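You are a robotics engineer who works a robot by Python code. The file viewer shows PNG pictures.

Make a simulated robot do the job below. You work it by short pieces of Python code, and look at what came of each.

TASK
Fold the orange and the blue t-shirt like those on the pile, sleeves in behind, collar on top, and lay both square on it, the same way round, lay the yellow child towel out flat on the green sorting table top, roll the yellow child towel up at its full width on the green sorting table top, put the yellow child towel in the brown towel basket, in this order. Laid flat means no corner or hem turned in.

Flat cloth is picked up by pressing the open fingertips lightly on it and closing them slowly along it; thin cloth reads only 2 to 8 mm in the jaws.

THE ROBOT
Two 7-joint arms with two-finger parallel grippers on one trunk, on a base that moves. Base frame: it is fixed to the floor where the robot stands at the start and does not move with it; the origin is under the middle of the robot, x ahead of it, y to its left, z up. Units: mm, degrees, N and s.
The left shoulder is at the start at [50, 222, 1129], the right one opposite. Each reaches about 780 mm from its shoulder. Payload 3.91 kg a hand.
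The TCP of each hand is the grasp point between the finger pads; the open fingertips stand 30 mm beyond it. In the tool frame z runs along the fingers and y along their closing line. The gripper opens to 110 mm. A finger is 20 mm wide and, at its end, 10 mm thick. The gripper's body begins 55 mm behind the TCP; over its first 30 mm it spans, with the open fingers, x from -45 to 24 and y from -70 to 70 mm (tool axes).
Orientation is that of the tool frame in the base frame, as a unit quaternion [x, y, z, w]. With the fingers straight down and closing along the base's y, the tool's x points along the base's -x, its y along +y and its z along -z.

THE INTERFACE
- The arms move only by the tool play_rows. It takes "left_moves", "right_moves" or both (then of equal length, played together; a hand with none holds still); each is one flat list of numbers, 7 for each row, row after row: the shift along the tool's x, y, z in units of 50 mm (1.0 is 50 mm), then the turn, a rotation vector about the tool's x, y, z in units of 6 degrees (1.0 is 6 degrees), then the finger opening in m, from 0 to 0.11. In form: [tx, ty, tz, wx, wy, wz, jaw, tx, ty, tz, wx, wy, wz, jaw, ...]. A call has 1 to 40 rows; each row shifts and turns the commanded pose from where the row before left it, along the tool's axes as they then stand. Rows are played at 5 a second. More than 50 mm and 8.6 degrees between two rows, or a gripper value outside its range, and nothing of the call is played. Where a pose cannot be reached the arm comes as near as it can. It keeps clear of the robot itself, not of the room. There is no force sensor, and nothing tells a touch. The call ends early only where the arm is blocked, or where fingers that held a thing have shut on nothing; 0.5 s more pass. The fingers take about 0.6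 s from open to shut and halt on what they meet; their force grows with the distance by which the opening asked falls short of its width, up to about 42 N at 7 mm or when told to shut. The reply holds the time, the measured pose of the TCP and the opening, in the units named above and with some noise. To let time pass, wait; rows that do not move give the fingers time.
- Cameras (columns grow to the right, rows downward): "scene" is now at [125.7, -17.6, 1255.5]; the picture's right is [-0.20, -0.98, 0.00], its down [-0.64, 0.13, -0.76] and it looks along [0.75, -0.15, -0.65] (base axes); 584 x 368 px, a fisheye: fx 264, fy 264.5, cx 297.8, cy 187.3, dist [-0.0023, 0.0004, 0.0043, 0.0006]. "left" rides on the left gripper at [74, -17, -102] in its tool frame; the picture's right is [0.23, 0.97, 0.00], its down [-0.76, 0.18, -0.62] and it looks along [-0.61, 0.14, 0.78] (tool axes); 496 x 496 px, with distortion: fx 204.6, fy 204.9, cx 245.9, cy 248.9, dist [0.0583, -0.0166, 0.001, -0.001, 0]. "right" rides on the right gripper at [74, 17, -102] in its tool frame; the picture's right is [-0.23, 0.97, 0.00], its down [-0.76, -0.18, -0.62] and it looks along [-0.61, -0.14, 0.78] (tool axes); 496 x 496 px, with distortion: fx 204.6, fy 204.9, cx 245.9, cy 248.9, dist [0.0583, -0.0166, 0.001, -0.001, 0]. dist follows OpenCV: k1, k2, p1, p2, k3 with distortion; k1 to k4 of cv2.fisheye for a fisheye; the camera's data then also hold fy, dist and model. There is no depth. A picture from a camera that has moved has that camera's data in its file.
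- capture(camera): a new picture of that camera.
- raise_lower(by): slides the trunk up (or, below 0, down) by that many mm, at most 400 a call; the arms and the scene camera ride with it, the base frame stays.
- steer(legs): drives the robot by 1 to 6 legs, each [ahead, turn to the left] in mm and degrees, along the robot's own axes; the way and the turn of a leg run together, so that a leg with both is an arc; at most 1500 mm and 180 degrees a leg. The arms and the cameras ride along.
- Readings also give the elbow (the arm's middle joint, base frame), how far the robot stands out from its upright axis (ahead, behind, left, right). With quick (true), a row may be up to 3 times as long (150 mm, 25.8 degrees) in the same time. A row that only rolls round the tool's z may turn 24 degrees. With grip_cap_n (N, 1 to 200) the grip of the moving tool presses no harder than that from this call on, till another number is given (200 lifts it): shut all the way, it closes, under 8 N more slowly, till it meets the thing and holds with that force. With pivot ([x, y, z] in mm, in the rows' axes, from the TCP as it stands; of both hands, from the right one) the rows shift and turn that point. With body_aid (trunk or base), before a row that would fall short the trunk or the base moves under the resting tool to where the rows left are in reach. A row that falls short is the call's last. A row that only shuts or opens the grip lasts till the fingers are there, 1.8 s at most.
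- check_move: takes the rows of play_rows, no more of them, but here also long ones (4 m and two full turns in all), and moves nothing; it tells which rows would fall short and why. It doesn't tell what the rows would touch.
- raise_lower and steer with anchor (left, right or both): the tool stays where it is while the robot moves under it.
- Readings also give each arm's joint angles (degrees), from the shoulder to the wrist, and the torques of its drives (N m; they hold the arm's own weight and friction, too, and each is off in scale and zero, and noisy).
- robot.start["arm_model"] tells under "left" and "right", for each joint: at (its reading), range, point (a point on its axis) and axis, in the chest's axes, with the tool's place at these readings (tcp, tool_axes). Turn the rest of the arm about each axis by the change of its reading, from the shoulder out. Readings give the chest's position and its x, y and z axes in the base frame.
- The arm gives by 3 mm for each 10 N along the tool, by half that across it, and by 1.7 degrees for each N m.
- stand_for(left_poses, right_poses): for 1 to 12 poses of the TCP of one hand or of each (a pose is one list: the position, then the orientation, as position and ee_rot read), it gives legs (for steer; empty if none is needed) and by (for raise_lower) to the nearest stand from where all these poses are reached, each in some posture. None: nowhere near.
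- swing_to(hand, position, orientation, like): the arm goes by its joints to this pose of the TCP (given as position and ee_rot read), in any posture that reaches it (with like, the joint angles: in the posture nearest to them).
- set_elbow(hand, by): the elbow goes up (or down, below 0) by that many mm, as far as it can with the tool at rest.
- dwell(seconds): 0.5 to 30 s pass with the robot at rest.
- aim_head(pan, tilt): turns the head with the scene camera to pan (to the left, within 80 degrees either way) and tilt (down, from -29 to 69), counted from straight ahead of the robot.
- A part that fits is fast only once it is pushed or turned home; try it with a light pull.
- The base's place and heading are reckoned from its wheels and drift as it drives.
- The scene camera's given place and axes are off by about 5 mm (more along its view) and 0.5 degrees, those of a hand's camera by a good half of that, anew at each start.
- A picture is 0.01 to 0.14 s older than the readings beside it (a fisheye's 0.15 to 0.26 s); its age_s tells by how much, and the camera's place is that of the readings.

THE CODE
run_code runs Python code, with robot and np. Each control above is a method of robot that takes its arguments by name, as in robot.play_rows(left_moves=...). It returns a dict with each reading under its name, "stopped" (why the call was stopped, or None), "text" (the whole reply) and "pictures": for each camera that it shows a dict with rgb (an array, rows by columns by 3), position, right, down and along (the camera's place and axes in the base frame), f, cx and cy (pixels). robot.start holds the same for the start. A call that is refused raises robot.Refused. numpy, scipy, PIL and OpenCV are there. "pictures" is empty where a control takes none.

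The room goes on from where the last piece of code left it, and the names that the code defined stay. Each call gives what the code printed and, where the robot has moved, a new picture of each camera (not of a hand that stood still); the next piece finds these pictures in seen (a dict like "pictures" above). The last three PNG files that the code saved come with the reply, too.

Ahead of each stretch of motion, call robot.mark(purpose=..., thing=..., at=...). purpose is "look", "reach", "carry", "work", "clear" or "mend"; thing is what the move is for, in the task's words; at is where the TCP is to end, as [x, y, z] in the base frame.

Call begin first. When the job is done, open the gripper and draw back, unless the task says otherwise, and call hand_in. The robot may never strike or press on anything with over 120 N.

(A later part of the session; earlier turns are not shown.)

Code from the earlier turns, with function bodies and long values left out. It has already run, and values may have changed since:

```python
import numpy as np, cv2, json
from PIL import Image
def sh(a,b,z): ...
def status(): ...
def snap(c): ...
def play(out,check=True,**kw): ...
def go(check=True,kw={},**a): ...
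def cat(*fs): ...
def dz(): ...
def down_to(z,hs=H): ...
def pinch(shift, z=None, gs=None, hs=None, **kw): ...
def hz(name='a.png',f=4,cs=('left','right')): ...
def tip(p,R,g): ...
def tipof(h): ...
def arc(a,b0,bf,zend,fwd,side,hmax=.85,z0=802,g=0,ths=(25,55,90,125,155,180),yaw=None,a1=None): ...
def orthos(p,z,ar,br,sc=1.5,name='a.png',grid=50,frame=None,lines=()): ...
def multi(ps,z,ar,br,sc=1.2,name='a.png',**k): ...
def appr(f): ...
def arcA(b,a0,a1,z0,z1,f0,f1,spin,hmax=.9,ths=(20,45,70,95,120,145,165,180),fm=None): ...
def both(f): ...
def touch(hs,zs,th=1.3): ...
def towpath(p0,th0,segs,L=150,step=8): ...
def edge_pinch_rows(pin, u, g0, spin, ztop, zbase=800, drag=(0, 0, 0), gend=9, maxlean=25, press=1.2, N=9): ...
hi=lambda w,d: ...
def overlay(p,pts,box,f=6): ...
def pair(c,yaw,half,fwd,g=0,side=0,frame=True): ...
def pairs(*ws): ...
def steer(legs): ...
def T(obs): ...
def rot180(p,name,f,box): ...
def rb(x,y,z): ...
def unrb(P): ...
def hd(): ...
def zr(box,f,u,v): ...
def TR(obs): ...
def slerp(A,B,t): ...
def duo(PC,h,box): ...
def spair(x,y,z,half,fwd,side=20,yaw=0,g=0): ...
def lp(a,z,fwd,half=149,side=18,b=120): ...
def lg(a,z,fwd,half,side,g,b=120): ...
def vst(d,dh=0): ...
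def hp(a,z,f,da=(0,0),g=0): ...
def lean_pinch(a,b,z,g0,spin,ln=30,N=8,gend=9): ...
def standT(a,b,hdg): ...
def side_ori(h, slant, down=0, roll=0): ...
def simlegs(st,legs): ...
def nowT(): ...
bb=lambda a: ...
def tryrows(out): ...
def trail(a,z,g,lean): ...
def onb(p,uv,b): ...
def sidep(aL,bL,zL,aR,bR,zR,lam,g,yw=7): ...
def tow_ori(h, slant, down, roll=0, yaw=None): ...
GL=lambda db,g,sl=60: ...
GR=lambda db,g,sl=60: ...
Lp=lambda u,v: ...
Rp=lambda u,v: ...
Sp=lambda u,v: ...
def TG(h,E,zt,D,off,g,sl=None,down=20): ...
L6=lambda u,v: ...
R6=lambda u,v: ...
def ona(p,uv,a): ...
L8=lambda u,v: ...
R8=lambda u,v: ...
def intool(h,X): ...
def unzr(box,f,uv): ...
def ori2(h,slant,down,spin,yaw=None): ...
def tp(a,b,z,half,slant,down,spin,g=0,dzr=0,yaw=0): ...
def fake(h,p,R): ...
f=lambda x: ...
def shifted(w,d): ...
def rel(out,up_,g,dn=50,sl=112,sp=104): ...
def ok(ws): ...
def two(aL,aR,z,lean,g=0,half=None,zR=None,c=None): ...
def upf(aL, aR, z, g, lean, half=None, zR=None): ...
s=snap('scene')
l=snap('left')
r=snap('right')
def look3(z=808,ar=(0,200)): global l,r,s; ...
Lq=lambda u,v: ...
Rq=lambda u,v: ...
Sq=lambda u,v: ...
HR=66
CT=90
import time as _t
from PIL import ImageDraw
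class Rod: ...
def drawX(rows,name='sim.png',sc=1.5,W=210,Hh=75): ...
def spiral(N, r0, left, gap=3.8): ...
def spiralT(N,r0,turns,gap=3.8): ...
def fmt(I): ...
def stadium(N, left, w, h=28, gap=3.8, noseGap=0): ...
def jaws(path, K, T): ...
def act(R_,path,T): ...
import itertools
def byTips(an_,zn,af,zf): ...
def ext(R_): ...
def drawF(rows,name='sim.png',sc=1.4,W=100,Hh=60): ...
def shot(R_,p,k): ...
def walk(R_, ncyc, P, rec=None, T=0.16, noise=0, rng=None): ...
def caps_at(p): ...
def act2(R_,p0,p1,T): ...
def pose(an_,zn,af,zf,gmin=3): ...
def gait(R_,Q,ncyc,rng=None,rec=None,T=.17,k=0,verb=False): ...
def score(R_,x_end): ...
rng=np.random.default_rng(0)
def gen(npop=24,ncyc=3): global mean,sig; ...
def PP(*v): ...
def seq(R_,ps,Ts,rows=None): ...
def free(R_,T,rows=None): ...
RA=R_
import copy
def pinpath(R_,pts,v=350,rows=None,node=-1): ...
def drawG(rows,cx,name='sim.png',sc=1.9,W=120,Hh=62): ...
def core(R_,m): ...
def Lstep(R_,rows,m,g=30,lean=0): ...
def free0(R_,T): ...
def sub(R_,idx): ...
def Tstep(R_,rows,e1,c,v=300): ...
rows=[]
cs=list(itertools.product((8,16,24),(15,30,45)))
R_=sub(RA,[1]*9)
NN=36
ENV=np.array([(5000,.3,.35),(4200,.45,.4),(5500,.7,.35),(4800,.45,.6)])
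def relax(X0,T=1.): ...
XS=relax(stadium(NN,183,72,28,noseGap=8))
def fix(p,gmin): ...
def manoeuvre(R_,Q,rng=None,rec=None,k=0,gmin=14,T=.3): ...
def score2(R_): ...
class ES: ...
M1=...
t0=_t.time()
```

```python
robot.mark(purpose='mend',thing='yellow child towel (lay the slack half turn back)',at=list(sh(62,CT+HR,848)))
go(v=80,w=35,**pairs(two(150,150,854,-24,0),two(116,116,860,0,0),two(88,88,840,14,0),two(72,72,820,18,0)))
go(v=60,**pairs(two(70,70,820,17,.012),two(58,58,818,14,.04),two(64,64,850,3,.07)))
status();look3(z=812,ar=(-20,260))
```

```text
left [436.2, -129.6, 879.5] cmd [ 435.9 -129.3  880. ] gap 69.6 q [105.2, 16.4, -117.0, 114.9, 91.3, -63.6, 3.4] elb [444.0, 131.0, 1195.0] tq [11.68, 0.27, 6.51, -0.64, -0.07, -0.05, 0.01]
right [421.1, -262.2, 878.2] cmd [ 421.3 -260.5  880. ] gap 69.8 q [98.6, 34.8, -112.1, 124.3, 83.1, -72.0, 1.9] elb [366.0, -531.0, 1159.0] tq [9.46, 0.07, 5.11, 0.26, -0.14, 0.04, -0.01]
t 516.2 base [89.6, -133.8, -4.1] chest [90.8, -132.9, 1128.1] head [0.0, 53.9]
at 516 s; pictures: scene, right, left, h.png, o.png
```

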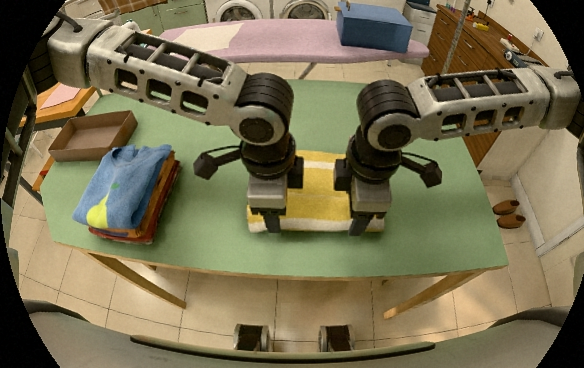

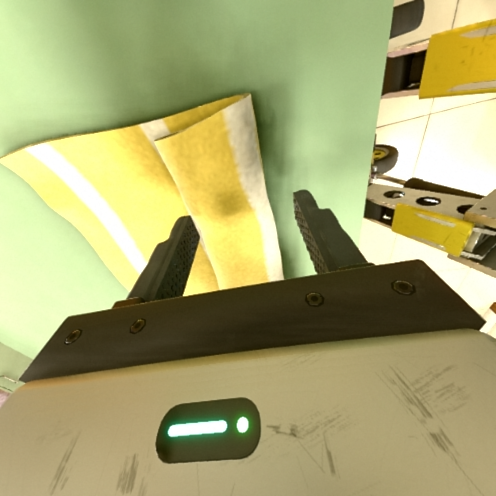

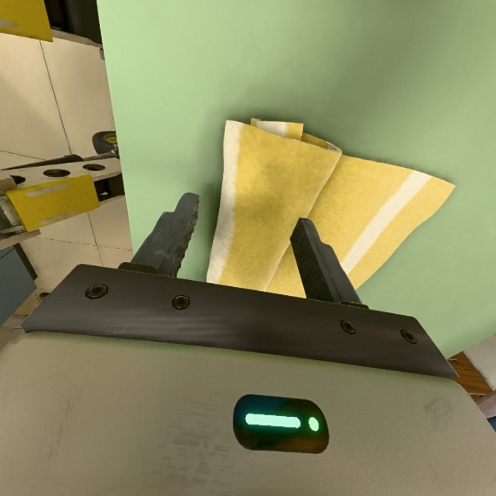

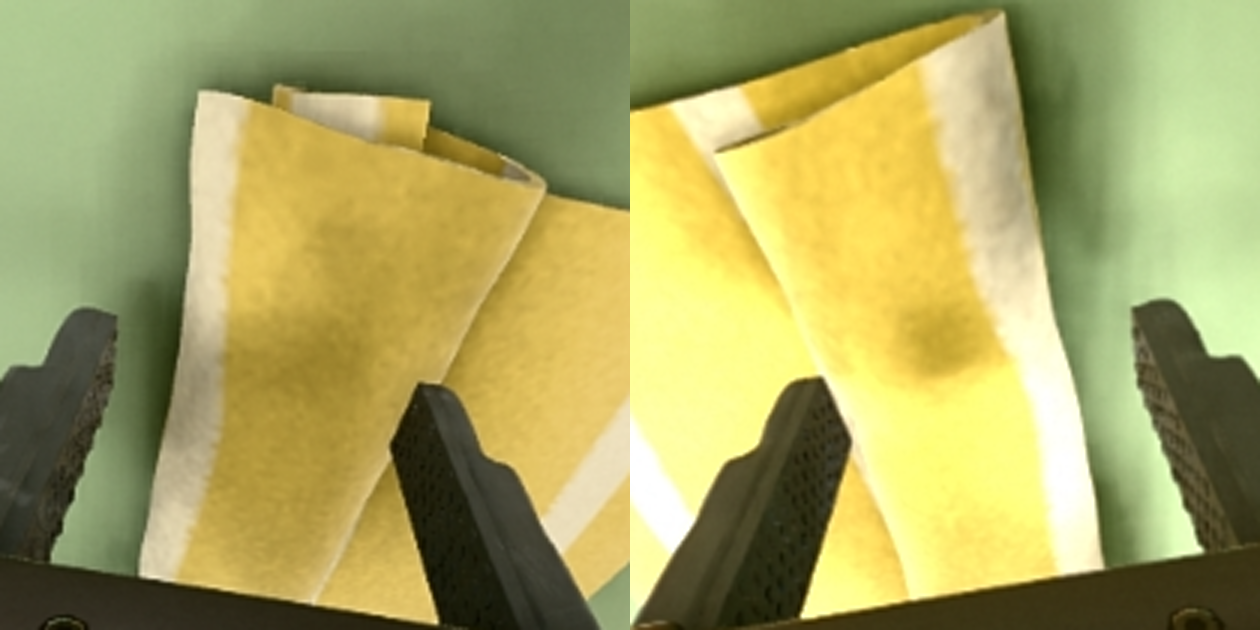

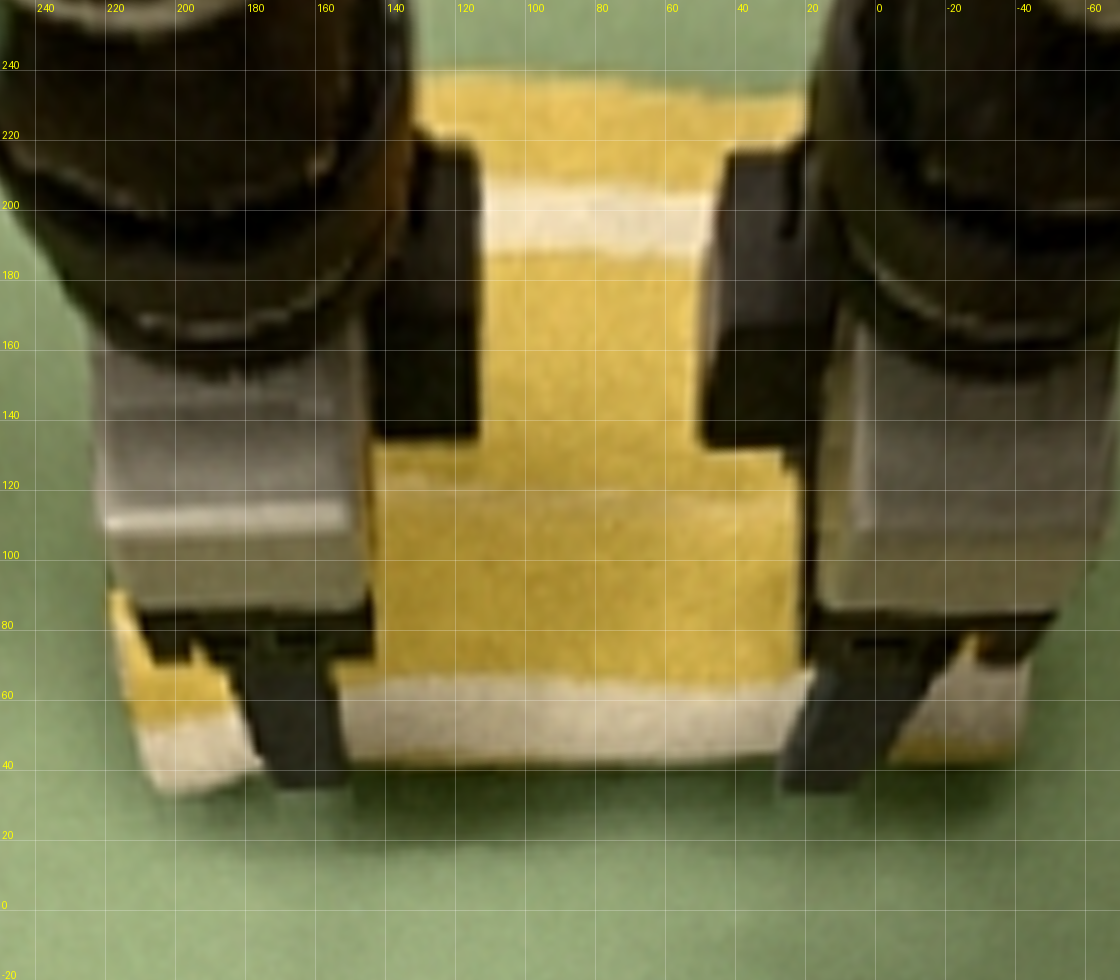

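```python
multi([l,r],814,(10,160),(-55,235),2.7,'a.png',grid=20)
```

```text
at 516 s; pictures: a.png
```

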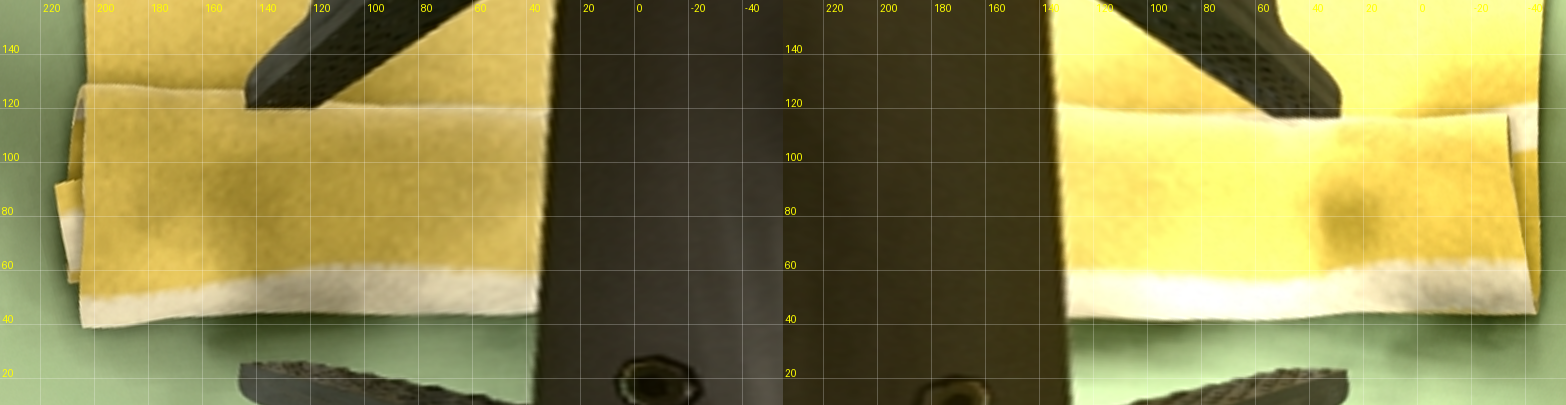

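```python
f4=np.float32;c8=np.complex64
class Rod2:
    # complex-number version; rows 2k (under the fingers) and 2k+1 (beside them) are tied by shear springs
    def __init__(s,Z,E,dt=5e-4,t=3.6):
        s.Z=np.array(Z,c8);s.K,s.N=s.Z.shape;s.V=np.zeros_like(s.Z);s.ds=422/(s.N-1);s.E=np.array(E)
        s.B,s.muc,s.mut,s.kt=[np.repeat(s.E[:,i],2).astype(f4)[:,None] for i in range(4)]
        s.t=t;s.dt=dt;s.m=s.ds/9810;s.ks=s.m/dt**2*.22;s.kc=s.m/dt**2*.08
        s.u=np.zeros((2,s.K,s.N),f4);s.ut=np.zeros((s.K,s.N),f4);s.uf=np.zeros((2,s.K//2,s.N),f4);s.c=0
        i=np.arange(s.N)[:,None];j=np.arange(s.N-1)[None];s.ex=(1e6*((j>=i-2)&(j<=i+1))).astype(f4)
        s.wt=np.ones(s.N,f4)*s.ds;s.wt[[0,-1]]*=.5;s.off=(np.arange(s.K)*s.N)[None,:,None]
    def near(s):
        Z=s.Z;E=(Z[:,1:]-Z[:,:-1])[:,None];D=Z[:,:,None]-Z[:,None,:-1]
        q=np.clip((D*(1/E)).real,0,1);R=D-q*E;d=R.real**2+R.imag**2+s.ex
        Tn=np.gradient(Z,axis=1).conj();sd=((Tn[:,:,None]*R).imag>0)*f4(1e6)
        d0=d+sd;d1=d+(1e6-sd);J=np.stack([d0.argmin(2),d1.argmin(2)])
        s.ok=np.stack([np.take_along_axis(d0,J[0][...,None],2)[...,0],np.take_along_axis(d1,J[1][...,None],2)[...,0]])<400;s.J=J+s.off;s.Jr=s.J.ravel()
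    def step(s,C=None,VC=None):
        Z,V,dt=s.Z,s.V,s.dt
        if s.c%12==0: s.near()
        s.c+=1
        E=Z[:,1:]-Z[:,:-1];L=np.abs(E);Tn=E/L;dv=(V[:,1:]-V[:,:-1])*Tn.conj()
        th=np.angle(Tn[:,1:]*Tn[:,:-1].conj());s.th=th;om=dv.imag/L
        M=np.zeros((s.K,s.N),f4);M[:,1:-1]=s.B/s.ds*(th+.002*(om[:,1:]-om[:,:-1]))
        f=((s.ks*(L-s.ds)+.1*s.m/dt*dv.real)+1j*((M[:,:-1]-M[:,1:])/L)).astype(c8)*Tn
        F=np.zeros_like(Z);F[:,:-1]=f;F[:,1:]-=f;F.imag-=s.wt
        Zr=Z.ravel();Vr=V.ravel();J=s.J;A=Zr[J];Ej=Zr[J+1]-A;D=Z-A;q=np.clip((D/Ej).real,0,1);R=D-q*Ej;d=np.abs(R)+1e-6;n=R/d
        vj=Vr[J];vr=(V-vj-q*(Vr[J+1]-vj))*n.conj()
        fn=np.maximum(s.kc*(s.t-d)-.05*s.m/dt*vr.real,0)*((d<s.t)&s.ok);lim=s.muc*fn/(s.kc*.5);s.u=np.minimum(np.maximum(s.u+vr.imag*dt,-lim),lim)
        fc=(fn-(.5j*s.kc)*s.u).astype(c8)*n;F+=fc[0]+fc[1]
        on=np.flatnonzero(fn);fo=fc.ravel()[on];qo=q.ravel()[on];jo=s.Jr[on];idx=np.r_[jo,jo+1];ww=np.r_[fo*(1-qo),fo*qo];KN=s.K*s.N
        F.real-=np.bincount(idx,ww.real,KN).reshape(s.K,s.N);F.imag-=np.bincount(idx,ww.imag,KN).reshape(s.K,s.N)
        p=s.t/2-Z.imag;fn=np.maximum(s.kc*2*p-.1*s.m/dt*V.imag,0)*(p>0);lim=s.mut*fn/s.kc
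        s.ut=np.minimum(np.maximum(s.ut+V.real*dt,-lim),lim);F.imag+=fn;F.real-=s.kc*s.ut
        Dl=Z[0::2]-Z[1::2];Tm=np.empty_like(Dl);Ts=Tn[0::2]+Tn[1::2];Tm[:,:-1]=Ts;Tm[:,-1]=0;Tm[:,1:]+=Ts;Tm/=np.abs(Tm)+1e-3
        g=(Dl*.03+Tm*((Dl*Tm.conj()).real*s.kt[0::2]))*s.wt;F[1::2]+=g;F[0::2]-=3*g
        if C is not None:
            P=C[:,0,:,None];e=C[:,1,:,None]-P;D=Z[0::2]-P;q=np.clip((D/e).real,0,1);R=D-q*e;d=np.abs(R)+1e-6;n=R/d
            vr=((V[0::2]-VC[:,0,:,None]-q*(VC[:,1]-VC[:,0])[...,None])*n.conj()).imag
            fn=np.maximum(s.kc*2*(5+s.t/2-d),0);lim=1.0*fn/s.kc;s.uf=np.minimum(np.maximum(s.uf+vr*dt,-lim),lim)
            ff=(fn-1j*s.kc*s.uf)*n;F[0::2]+=ff[0]+ff[1]
        V+=F*f4(dt/s.m);V*=f4(1-12*dt);Z+=V*f4(dt)
    def run(s,T):
        for i in range(int(T/s.dt)): s.step()
        return s
    @property
    def X(s): return np.stack([s.Z.real,s.Z.imag],-1).astype(float)
    def ext(s):
        Z=s.Z[1::2];hi=Z.imag>s.t*1.2;n=Z.real.min(1)-1.8;f=np.where(hi,Z.real,-1e3).max(1)+1.8;return n,f-n,Z.imag.max(1)+1.8
    def turns(s):
        tu=np.abs(s.th[1::2].sum(1))/2/np.pi;return tu,np.abs(s.th[1::2]).sum(1)/2/np.pi-tu
    def txt(s):
        n,w,h=s.ext();tu,_=s.turns();return ' '.join('%.2f/%dx%d/%d'%v for v in zip(tu,w,h,s.Z[1::2,-1].real-n))
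def capsZ(p):
    c=caps_at(p);return (c[...,0]+1j*c[...,1]).astype(c8)
def act3(R_,p0,p1,T):
    m=max(int(T/R_.dt)//20,1);C0=capsZ(p0)
    for i in range(m):
        C1=capsZ(p0+(p1-p0)*(i+1)/m);V=(C1-C0)/f4(20*R_.dt)
        for j in range(20): R_.step(C0+V*f4((j+1)*R_.dt),V)
        C0=C1
def man2(R_,Q,rng=None,rec=None,gmin=14,T=.3):
    K=R_.K//2;n,w,h=R_.ext();W=Q.reshape(K,-1,4).transpose(1,2,0).copy()
    W[:,0]+=n+(rng.normal(0,2,K) if rng else 0);W[:,1]+=rng.normal(0,.8,K) if rng else 0
    W[0,0]=n+w/2+1;W[0,3]=w+14;W[0,2]=np.clip(W[0,2],-2,8);ps=[fix(p,gmin) for p in W]
    u=np.array([0,35,0,0])[:,None];ps=[ps[0]+u]+ps+[ps[-1]+u];fr=[]
    for i,(p0,p1) in enumerate(zip(ps[:-1],ps[1:])):
        act3(R_,p0,p1,T*(.6 if i in (0,len(ps)-2) else 1))
        if rec is not None: fr.append((R_.X,caps_at(p1)))
    R_.run(.6)
    if rec is not None: fr.append((R_.X,None));rec+=fr
def draw2(rec,name='sim.png',sc=1.45,W=108,Hh=72):
    K=len(rec[0][0])//2;im=Image.new('RGB',(int(W*sc*len(rec)),int(Hh*sc*K)),'white');d=ImageDraw.Draw(im)
    for j,(X,C) in enumerate(rec):
        for i in range(K):
            o=np.array([X[2*i+1,:,0].min()-14,0]);m=lambda P:[(j*W*sc+x*sc,(i+1)*Hh*sc-4-y*sc) for x,y in P]
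            if C is not None:
                for k in (0,1): P,Q=C[k,:,i];d.line(m([P-o-(Q-P)*.05,P+(Q-P)*.25-o]),fill=(255,170,170),width=int(10*sc))
            for k,col,wd in ((0,'red',1),(1,'black',2)):
                P=X[2*i+k]-o;ok=P[:,0]<W-3;e=len(P) if ok.all() else np.argmin(ok);d.line(m(P[:max(e,2)]),fill=col,width=wd)
    im.save(name)
ENV2=np.array([(5000,.3,.35,.3),(4200,.45,.4,.15),(5500,.7,.35,.15),(4800,.5,.55,.4)])
def mk(XS_,T=1.):
    Z=np.repeat(np.array([x[:,0]+1j*x[:,1] for x in XS_]),2,0);R_=Rod2(Z,ENV2).run(T);print(R_.txt());return R_.Z-np.repeat(R_.ext()[0],2)[:,None]
def sc3(R_):
    n,w,h=R_.ext();tu,wig=R_.turns();return np.nan_to_num(tu+1.5*h/w-.5*wig-.002*np.maximum(0,R_.Z[1::2,-1].real-n-200),nan=-1)
class ES2:
    def __init__(s,mean,sig,Z0,sc,**kw): s.mean=np.array(mean,float).ravel();s.sig=np.array(sig,float).ravel();s.Z0=Z0;s.sc=sc;s.kw=kw
    def gen(s,npop=24):
        Q=s.mean+s.sig*rng.normal(size=(npop,len(s.mean)));Q[0]=s.mean;m=len(s.Z0)//2
        R_=Rod2(np.tile(s.Z0,(npop,1)),np.tile(ENV2,(npop*m//len(ENV2),1)));man2(R_,np.repeat(Q,m,0),rng,**s.kw)
        S=s.sc(R_).reshape(npop,-1);J=S.mean(1)*.7+S.min(1)*.3;o=np.argsort(-J)[:6];wt=np.log(6.5)-np.log(np.arange(1,7));wt/=wt.sum()
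        d=Q[o]-s.mean;s.mean=s.mean+wt@d;s.sig=np.sqrt(.88*s.sig**2+.12*(wt@d**2));print('%.2f best %.2f'%(J[0],J[o[0]]),S[o[0]].round(2),end=' | ');s.best=Q[o[0]]
    def show(s,q=None):
        q=s.mean if q is None else np.ravel(q);m=len(s.Z0)//2;R_=Rod2(s.Z0,np.tile(ENV2,(m//len(ENV2),1)));rec=[]
        man2(R_,np.tile(q,(m,1)),None,rec,**s.kw);print();print(R_.txt());draw2(rec)
        print(np.array([fix(p[:,None],s.kw.get('gmin',14))[:,0] for p in q.reshape(-1,4)]).round(0).astype(int).tolist());return R_
ZS=mk([stadium(NN,181,w_,27,noseGap=9) for w_ in (74,81,81,74)])
M1b=ES2([[38,10,1,89],[20,9,-3,62],[18,9,0,40],[5,25,-45,17],[25,26,-28,24],[47,26,-7,32],[57,31,-25,59]],[[0,2,3,0],[5,2,5,6],[6,3,8,6],[10,5,6,4],[10,4,10,5],[10,4,10,8],[10,4,10,10]],ZS,sc3)
t0=_t.time()
for i in range(4): M1b.gen()
M1b.show();print(_t.time()-t0)
```

```text
1.51/73x23/210 1.50/82x20/195 1.50/80x24/194 1.50/73x23/209
1.81 best 1.98 [2.3 2.  2.  1.9] | 1.56 best 2.03 [2.1 2.  2.1 2.1] | 1.93 best 2.18 [2.7 1.9 2.7 2. ] | 1.97 best 2.01 [2.1 2.  2.  2.1] | 
1.49/63x27/253 1.56/72x23/235 1.56/76x25/216 1.58/64x25/242
[[38, 8, -1, 89], [17, 12, -9, 54], [19, 10, 5, 32], [7, 30, -31, 18], [26, 24, -24, 36], [35, 29, -1, 37], [51, 43, -50, 75]]
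23.309359788894653
at 516 s; pictures: sim.png
```

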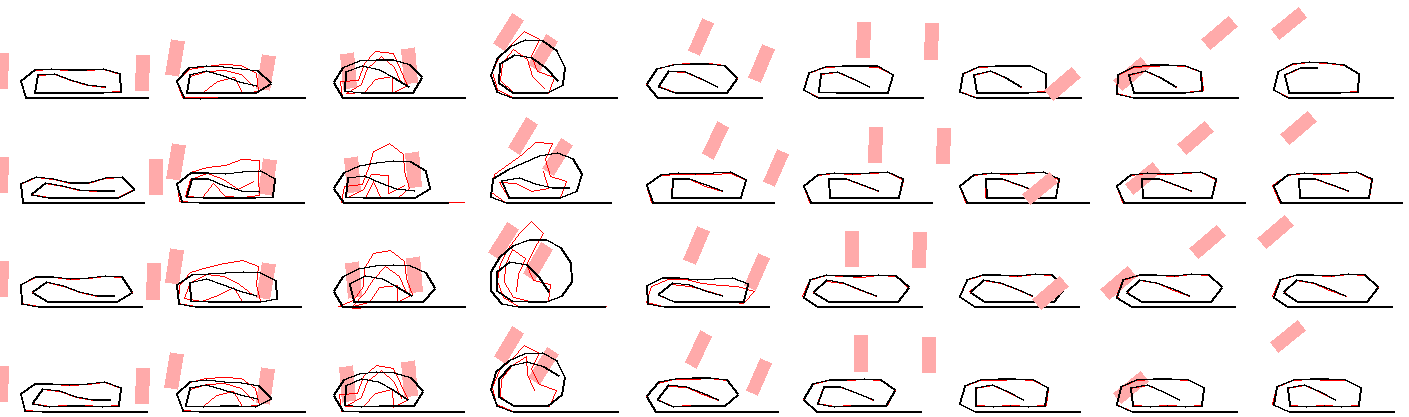

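```python
def man2(R_,Q,rng=None,rec=None,gmin=14,T=.3):
    K=R_.K//2;n,w,h=R_.ext();W=Q.reshape(K,-1,4).transpose(1,2,0).copy()
    W[:,0]+=n+(rng.normal(0,2,K) if rng else 0);W[:,1]+=rng.normal(0,.8,K) if rng else 0
    W[0,0]=n+w/2+1;W[0,3]=w+14;W[0,2]=np.clip(W[0,2],-2,8);ps=[fix(p,gmin) for p in W]
    u=np.array([0,35,0,0])[:,None];ps=[ps[0]+u]+ps+[ps[-1]+u];fr=[];R_.best=0
    for i,(p0,p1) in enumerate(zip(ps[:-1],ps[1:])):
        act3(R_,p0,p1,T*(.6 if i in (0,len(ps)-2) else 1));tu,wig=R_.turns();R_.best=np.maximum(R_.best,tu-.3*wig)
        if rec is not None: fr.append((R_.X,caps_at(p1)))
    R_.run(.6)
    if rec is not None: fr.append((R_.X,None));rec+=fr
def sc3(R_):
    n,w,h=R_.ext();tu,wig=R_.turns();return np.nan_to_num(.6*tu+.4*R_.best+1.2*h/w-.4*wig-.005*np.maximum(0,R_.Z[1::2,-1].real-n-190),nan=-1)
M1b=ES2([[38,10,1,89],[20,10,0,55],[16,12,5,26],[10,25,-45,15],[25,24,-35,18],[47,24,-10,30],[66,24,-5,45]],[[0,2,3,0],[5,2,5,6],[6,3,8,6],[10,5,6,4],[10,4,10,5],[10,3,10,8],[10,3,10,10]],ZS,sc3)
t0=_t.time()
for i in range(20): M1b.gen(32)
M1b.show();print(_t.time()-t0)
```

```text
1.69 best 2.02 [2.5 1.7 1.8 2.6] | 2.03 best 2.06 [1.8 1.8 2.5 2.6] | 2.24 best 2.24 [1.9 2.5 2.5 2.6] | 2.15 best 2.53 [2.6 2.5 2.5 2.5] | 2.13 best 2.50 [2.5 2.5 2.5 2.5] | 2.08 best 2.50 [2.5 2.5 2.5 2.5] | 2.06 best 2.54 [2.7 2.5 2.6 2.5] | 2.12 best 2.54 [2.6 2.5 2.6 2.6] | 2.43 best 2.56 [2.6 2.5 2.6 2.6] | 2.53 best 2.53 [2.6 2.5 2.5 2.5] | 2.07 best 2.53 [2.6 2.5 2.5 2.6] | 2.17 best 2.55 [2.6 2.5 2.6 2.6] | 2.55 best 2.55 [2.6 2.5 2.6 2.6] | 2.38 best 2.62 [2.6 2.9 2.6 2.5] | 2.53 best 2.66 [2.6 2.9 2.6 2.6] | 2.53 best 2.62 [2.6 2.6 2.6 2.7] | 2.26 best 2.65 [2.6 2.6 2.6 2.7] | 2.23 best 2.63 [2.6 2.6 2.6 2.7] | 2.36 best 2.60 [2.6 2.5 2.7 2.8] | 2.57 best 2.62 [2.6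 2.6 2.6 2.7] | 
2.00/72x30/167 2.00/76x28/167 2.00/73x31/155 2.00/65x30/185
[[38, 19, -13, 89], [21, 5, 4, 57], [11, 17, 9, 15], [47, 23, -50, 14], [40, 21, -48, 14], [88, 20, -30, 27], [121, 15, 26, 14]]
146.06874203681946
at 516 s; pictures: sim.png
```

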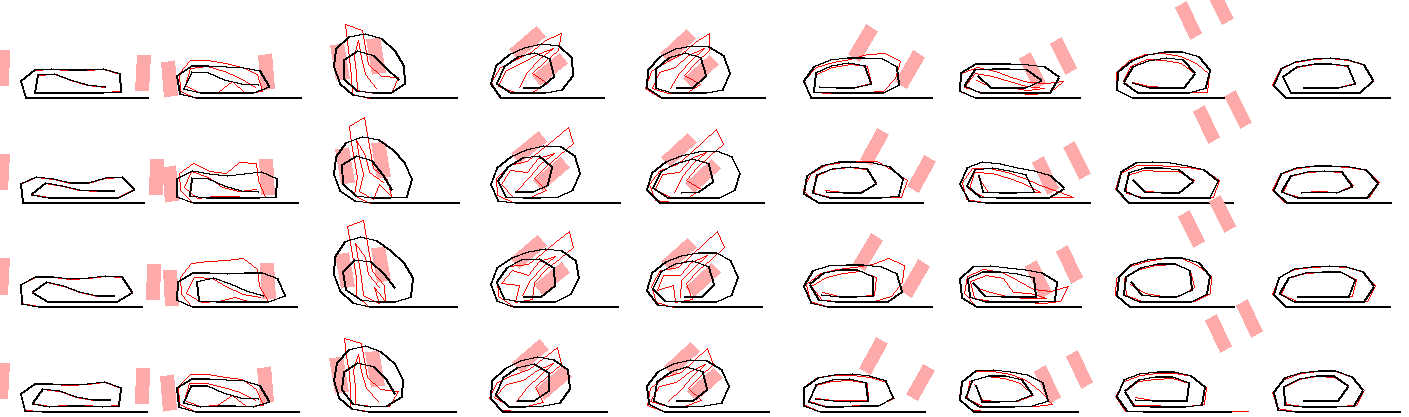

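```python
def sc4(R_):
    n,w,h=R_.ext();tu,wig=R_.turns();return np.nan_to_num(.6*tu+.4*R_.best+2.5*h/w-.4*wig-.003*np.maximum(0,R_.Z[1::2,-1].real-n-60),nan=-1)
M1b.sc=lambda R_: sc3(R_)+1.8*(lambda e:e[2]/e[1])(R_.ext());M1b.sig=np.maximum(M1b.sig,np.tile([4,1.5,4,3],7))
t0=_t.time()
for i in range(10): M1b.gen(32)
RR=M1b.show();Z2=RR.Z-np.repeat(RR.ext()[0],2)[:,None];Image.open('sim.png').save('sim1.png')
M2=ES2([[38,12,0,89],[21,8,4,57],[14,17,9,20],[47,26,-50,20],[60,25,-45,22],[88,24,-25,32],[115,22,0,30]],[[0,2,3,0],[5,2,5,6],[6,3,8,6],[10,5,6,4],[10,4,10,5],[10,3,10,8],[10,3,10,10]],Z2,sc4,gmin=18)
for i in range(14): M2.gen(32)
RR2=M2.show();print(_t.time()-t0)
```

```text
3.30 best 3.36 [3.4 3.3 3.5 3.5] | 3.31 best 3.36 [3.3 3.3 3.4 3.5] | 3.25 best 3.37 [3.4 3.3 3.4 3.4] | 3.33 best 3.41 [3.3 3.3 3.6 3.6] | 3.27 best 3.38 [3.5 3.1 4.  3.4] | 3.39 best 3.51 [3.4 4.  3.5 3.5] | 3.60 best 3.60 [3.5 3.5 4.1 3.6] | 3.46 best 3.48 [3.3 3.3 4.2 3.4] | 3.51 best 3.51 [3.3 3.3 4.2 3.6] | 3.02 best 3.52 [3.5 3.6 3.5 3.5] | 
2.00/68x30/168 1.50/70x22/217 2.03/69x29/172 2.00/62x31/194
[[36, 7, 0, 90], [2, 5, 3, 54], [1, 13, 17, 25], [34, 29, -50, 14], [37, 17, -33, 18], [79, 19, -37, 20], [130, 19, 28, 14]]
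2.49 best 3.17 [3.6 2.7 3.5 3.6] | 2.90 best 3.08 [3.5 2.8 3.6 2.9] | 2.46 best 3.01 [2.9 2.7 3.6 3.5] | 2.39 best 3.17 [3.6 2.7 3.6 3.5] | 2.56 best 3.29 [3.6 3.  3.6 3.5] | 3.10 best 3.29 [3.6 2.9 3.7 3.7] | 3.24 best 3.24 [3.7 2.7 3.7 3.7] | 3.30 best 3.30 [3.7 2.9 3.7 3.7] | 3.27 best 3.31 [3.6 2.8 4.4 3.5] | 3.20 best 3.33 [3.6 2.8 3.6 4.2] | 3.26 best 3.43 [3.6 2.8 4.2 4.1] | 3.22 best 3.46 [3.7 2.8 4.2 4.3] | 3.23 best 3.34 [3.5 2.8 3.7 4.3] | 3.45 best 3.57 [3.7 3.4 3.8 3.6] | 
2.95/67x37/100 2.00/68x28/172 2.56/67x35/125 3.00/64x36/123
[[38, 11, -1, 89], [7, 10, 21, 29], [23, 20, 19, 28], [48, 21, -37, 18], [64, 16, -27, 22], [114, 29, 11, 57], [151, 27, 22, 18]]
177.2950098514557
at 516 s; pictures: sim1.png, sim.png
```

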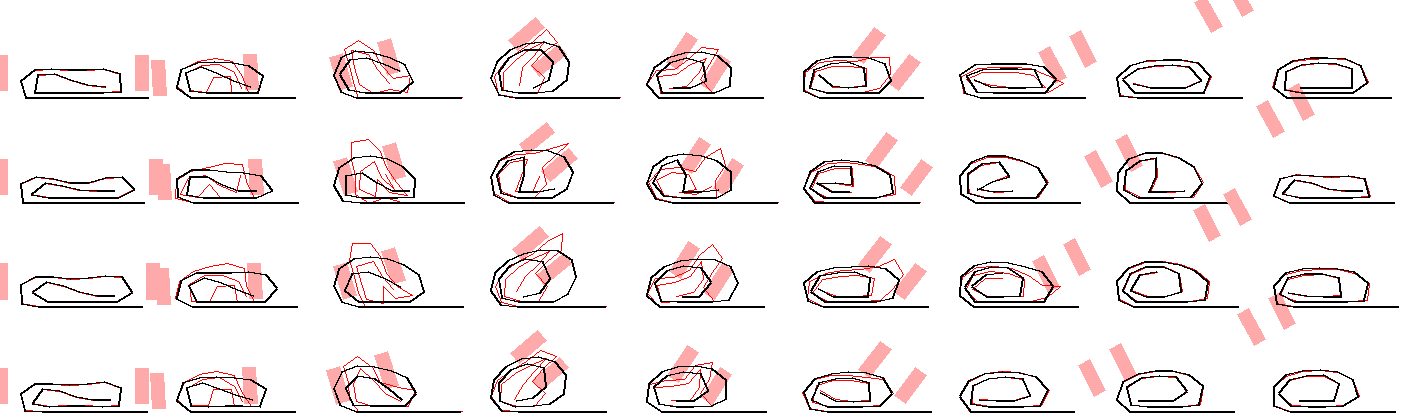

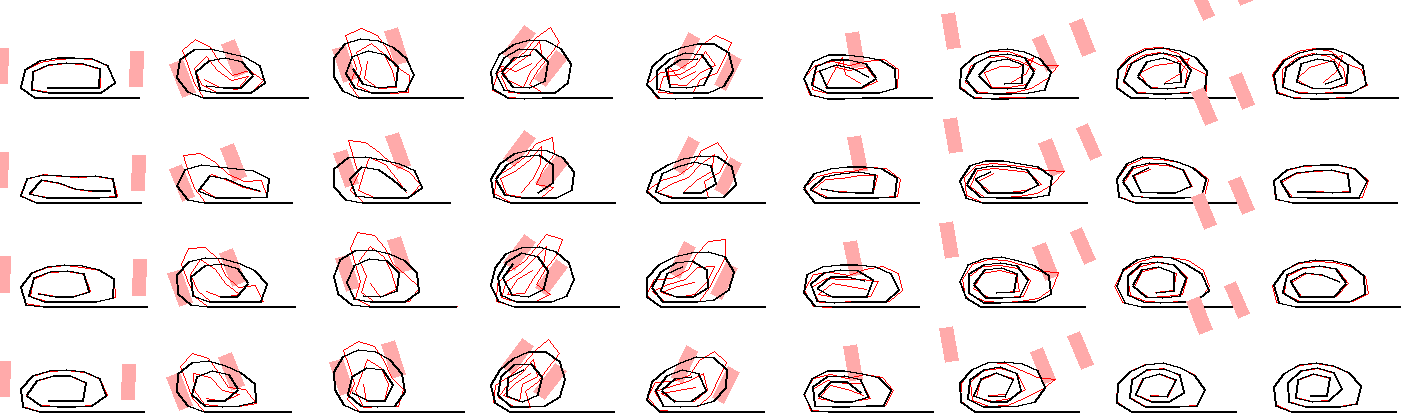

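```python
def robust(q,Z0,n=8,gmin=14,show=False):
    m=len(Z0)//2;R_=Rod2(np.tile(Z0,(n,1)),np.tile(ENV2,(n*m//len(ENV2),1)));man2(R_,np.tile(np.ravel(q).astype(float),(n*m,1)),rng,gmin=gmin)
    nn,w,h=R_.ext();tu,wig=R_.turns();rem=R_.Z[1::2,-1].real-nn
    print('turns',tu.reshape(n,m).mean(0).round(2),'min',tu.min().round(2),'w',w.reshape(n,m).mean(0).round(),'h',h.mean().round(),'rem',rem.reshape(n,m).mean(0).round(),'wig',wig.mean().round(2));return R_
cands={
 'a':[[38,9,3,89],[20,7,5,56],[11,16,10,18],[28,24,-22,14],[44,23,-49,14],[86,21,-30,27],[118,17,15,18]],
 'b':[[38,9,3,89],[14,7,5,54],[4,15,12,18],[20,25,-22,14],[36,23,-49,14],[80,20,-32,22],[122,18,15,18]],
 'c':[[38,9,3,89],[20,7,5,56],[11,16,10,18],[22,24,-22,14],[34,23,-49,14],[70,22,-28,27],[105,20,5,24]],
 'd':[[38,9,3,89],[14,7,8,54],[6,15,18,18],[20,25,-18,14],[38,23,-49,14],[82,22,-25,30],[120,19,12,24]],
 'e':[[38,9,3,89],[24,9,2,56],[14,17,2,18],[28,24,-25,14],[44,23,-49,14],[86,23,-25,30],[120,20,10,24]]}
for k,q in cands.items(): print(k,end=' ');robust(q,ZS)
```

```text
a turns [2.  1.9 2.  2. ] min 1.5 w [70. 80. 82. 70.] h 30.0 rem [171. 158. 161. 181.] wig 0.02
b turns [2.  1.9 2.  1.9] min 1.5 w [72. 83. 80. 75.] h 30.0 rem [170. 156. 168. 179.] wig 0.04
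c turns [2.  1.9 1.8 2. ] min 1.5 w [67. 80. 96. 71.] h 29.0 rem [179. 165. 169. 179.] wig 0.04
d turns [2.  1.8 1.9 2. ] min 1.47 w [70. 79. 79. 73.] h 29.0 rem [171. 175. 171. 181.] wig 0.06
e turns [2.  2.  1.7 2. ] min 1.5 w [ 69.  71. 105.  71.] h 29.0 rem [173. 174. 159. 178.] wig 0.05
at 516 s; pictures: none, as the robot has not moved
```

```python
def look2(ar=None,z=812):
    global s,l,r
    s=snap('scene');l=snap('left');r=snap('right')
    ims=[cv2.resize(p['rgb'][80:280,x0:x0+220],None,fx=2.7,fy=2.7,interpolation=cv2.INTER_CUBIC) for p,x0 in ((l,155),(r,121))]
    im=Image.fromarray(np.hstack(ims))
    if ar:
        o=orthos(s,z,ar,(-70,250),2.4,None,grid=20);o=o if isinstance(o,Image.Image) else Image.fromarray(np.array(o))
        W=Image.new('RGB',(im.width,im.height+o.height));W.paste(im,(0,0));W.paste(o,(200,im.height));im=W
    im.save('h.png')
HR=62
robot.mark(purpose='work',thing='yellow child towel (tighten and roll on)',at=list(sh(50,CT+HR,846)))
go(v=70,**pairs(two(83,80,840,2,.095),two(85,82,809.5,2,.095)))
go(v=40,**pairs(two(63,63,808,4,.056),two(54,55,816,10,.018)))
status();look2((0,260))
```

```text
left [422.6, -132.5, 845.2] cmd [ 421.9 -131.8  845.5] gap 18.2 q [103.0, 12.1, -122.1, 119.2, 76.2, -60.8, 17.9] elb [449.0, 110.0, 1184.0] tq [11.0, 0.91, 5.98, 0.05, -0.01, -0.22, -0.03]
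right [408.6, -256.1, 845.1] cmd [ 409.2 -255.1  845.5] gap 18.7 q [94.6, 32.2, -116.7, 129.0, 66.7, -71.0, 14.0] elb [375.0, -520.0, 1140.0] tq [9.62, -0.72, 4.69, 0.52, -0.02, -0.19, -0.03]
t 520.2 base [89.6, -133.8, -4.1] chest [90.9, -132.8, 1128.2] head [0.0, 53.9]
at 520 s; pictures: scene, right, left, h.png
```

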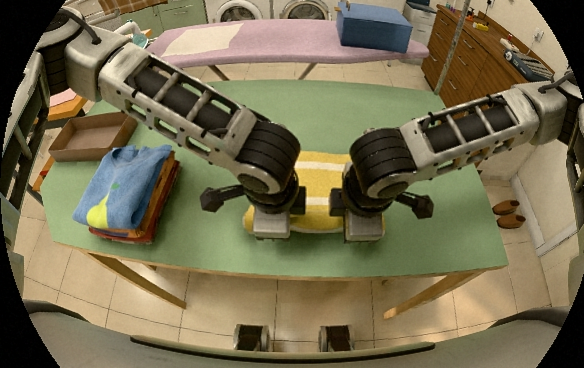

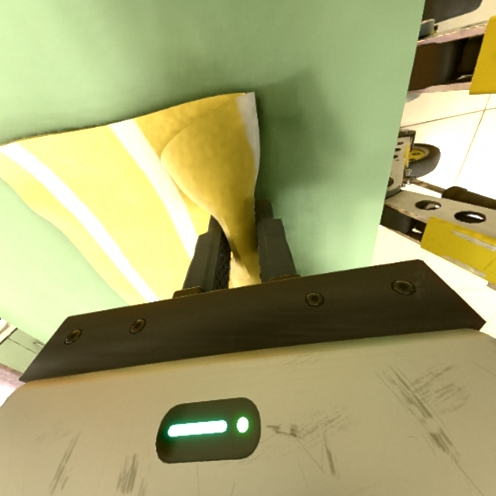

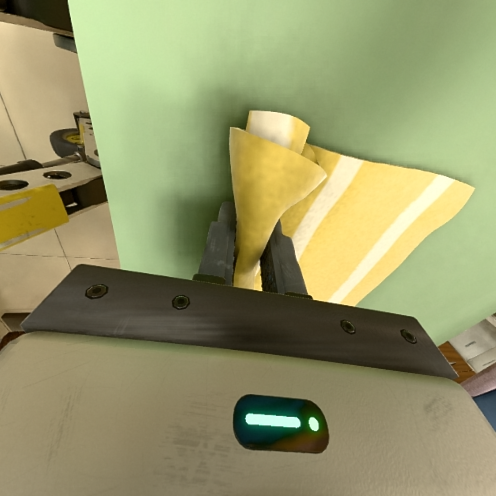

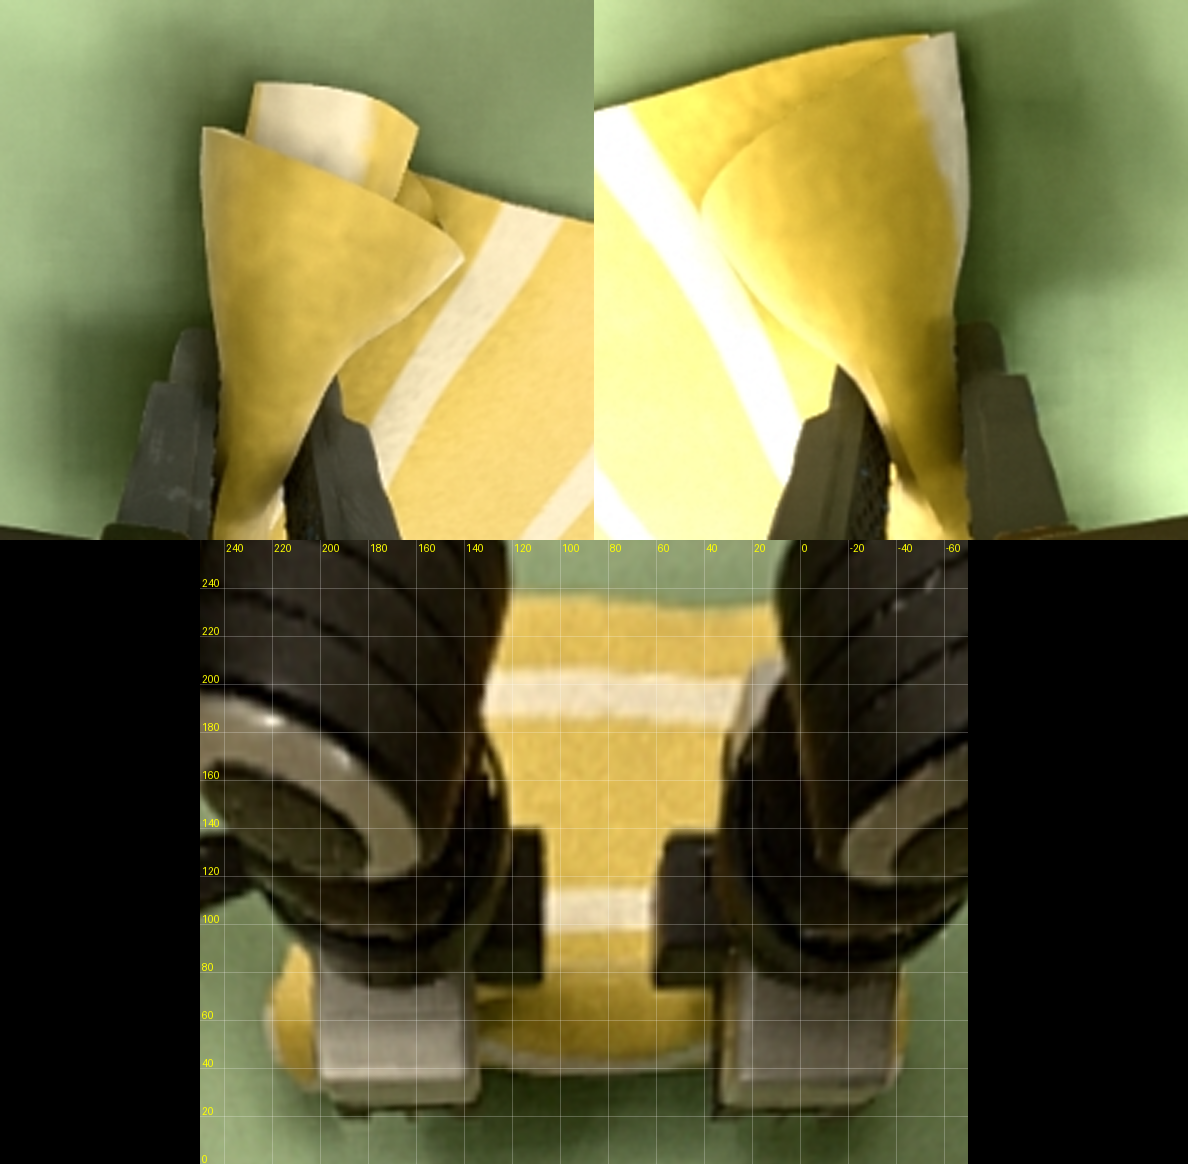

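```python
go(v=60,w=35,**pairs(two(71,72,824,-22,.012),two(87,88,822.5,-49,.012)))
status();look2((0,260))
```

```text
left [482.5, -139.0, 842.0] cmd [ 482.4 -138.5  842.2] gap 13.9 q [80.2, 0.4, -110.3, 48.4, 130.7, -103.9, -46.2] elb [447.0, 47.0, 1071.0] tq [14.04, -0.66, 4.73, -0.31, 0.14, -0.78, 0.1]
right [468.4, -262.4, 841.8] cmd [ 469.7 -261.8  842.2] gap 15.1 q [80.1, 17.2, -106.6, 63.7, 126.1, -101.9, -43.6] elb [403.0, -449.0, 1073.0] tq [13.57, 0.8, 4.66, 0.03, 0.16, -0.7, 0.05]
t 522.8 base [89.6, -133.8, -4.1] chest [90.8, -132.9, 1128.7] head [0.0, 53.9]
at 523 s; pictures: scene, right, left, h.png
```

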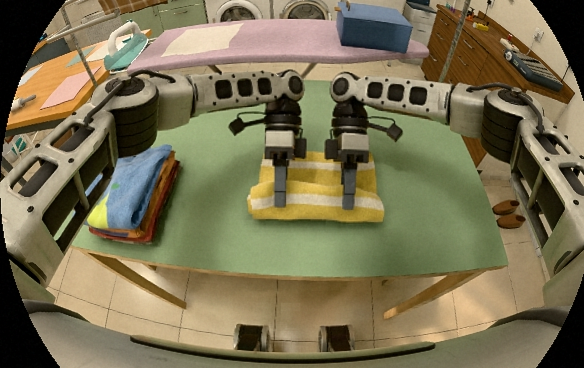

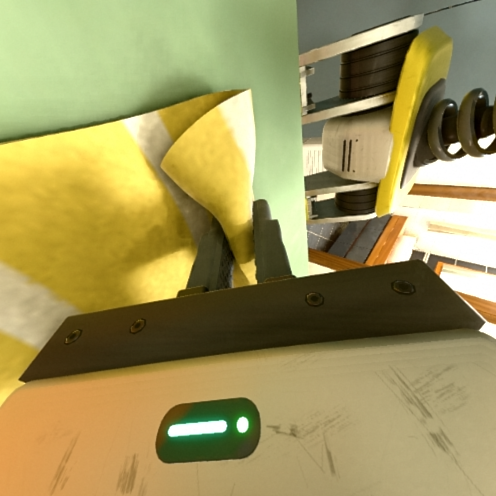

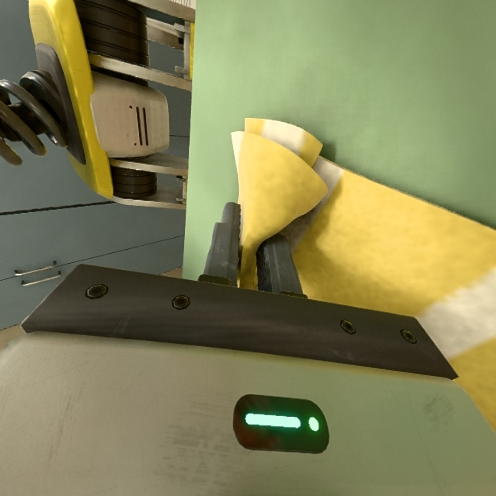

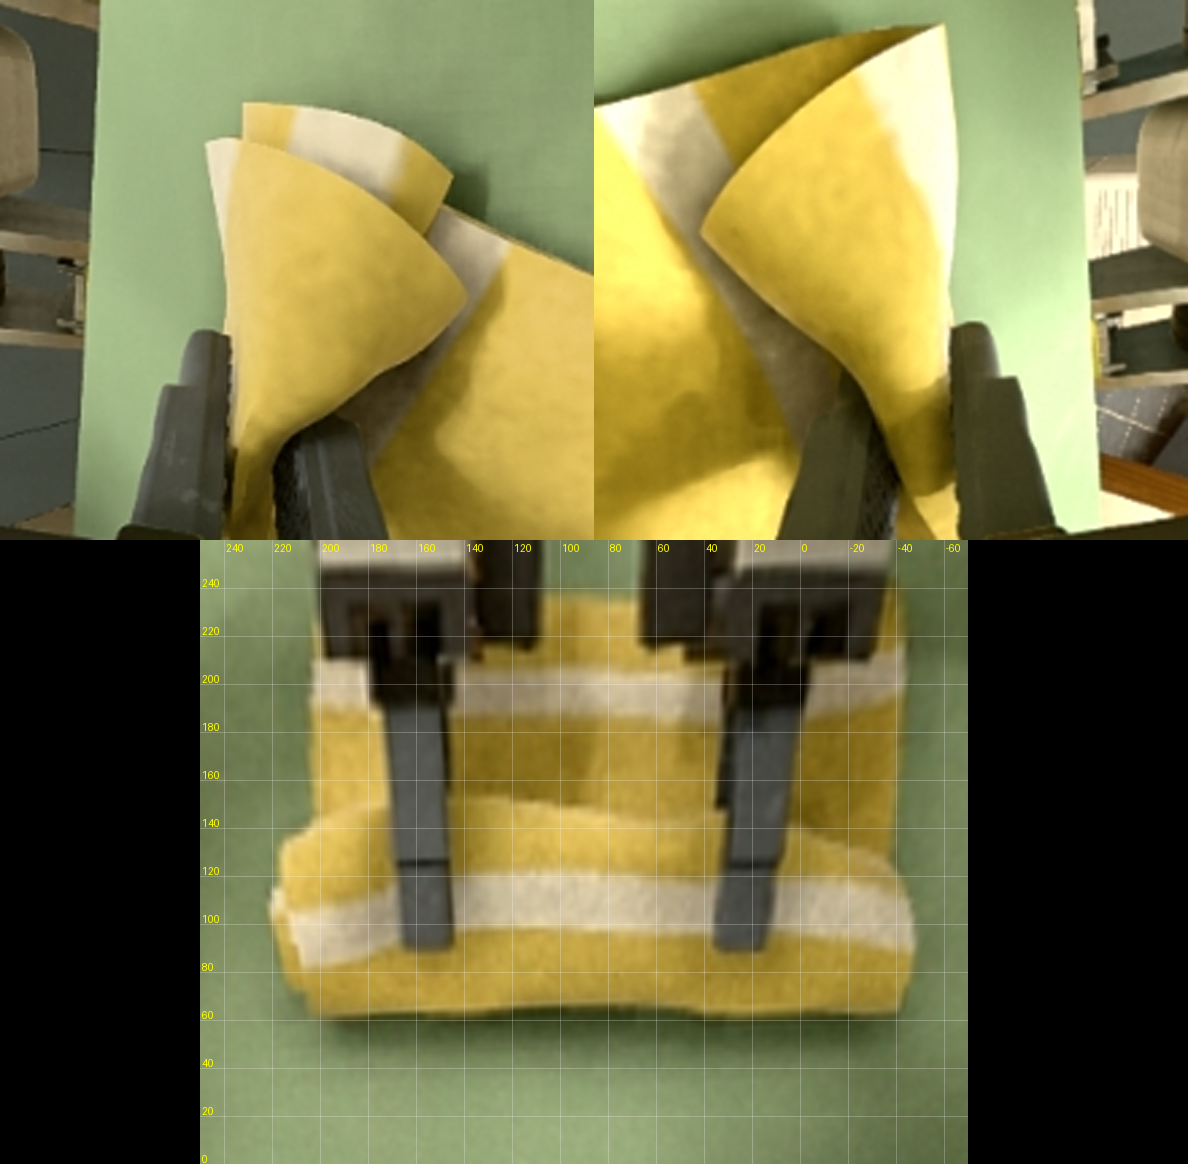

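```python
go(v=50,w=35,**pairs(two(108,109,822.5,-40,.019),two(129,130,821.5,-29,.027)))
status();look2((0,260))
```

```text
left [516.7, -143.0, 847.4] cmd [ 516.1 -142.2  847.7] gap 25.2 q [88.2, 5.0, -112.4, 61.8, 122.3, -87.6, -41.5] elb [454.0, 71.0, 1113.0] tq [14.02, -0.43, 6.12, -1.31, 0.22, -0.49, -0.03]
right [503.4, -266.8, 847.1] cmd [ 503.4 -265.6  847.7] gap 27.4 q [86.8, 21.2, -108.0, 74.1, 115.8, -88.4, -39.3] elb [401.0, -469.0, 1108.0] tq [12.86, -0.45, 5.6, -0.47, 0.33, -0.39, 0.03]
t 524.5 base [89.6, -133.8, -4.1] chest [90.8, -132.8, 1130.0] head [0.0, 53.9]
at 525 s; pictures: scene, right, left, h.png
```

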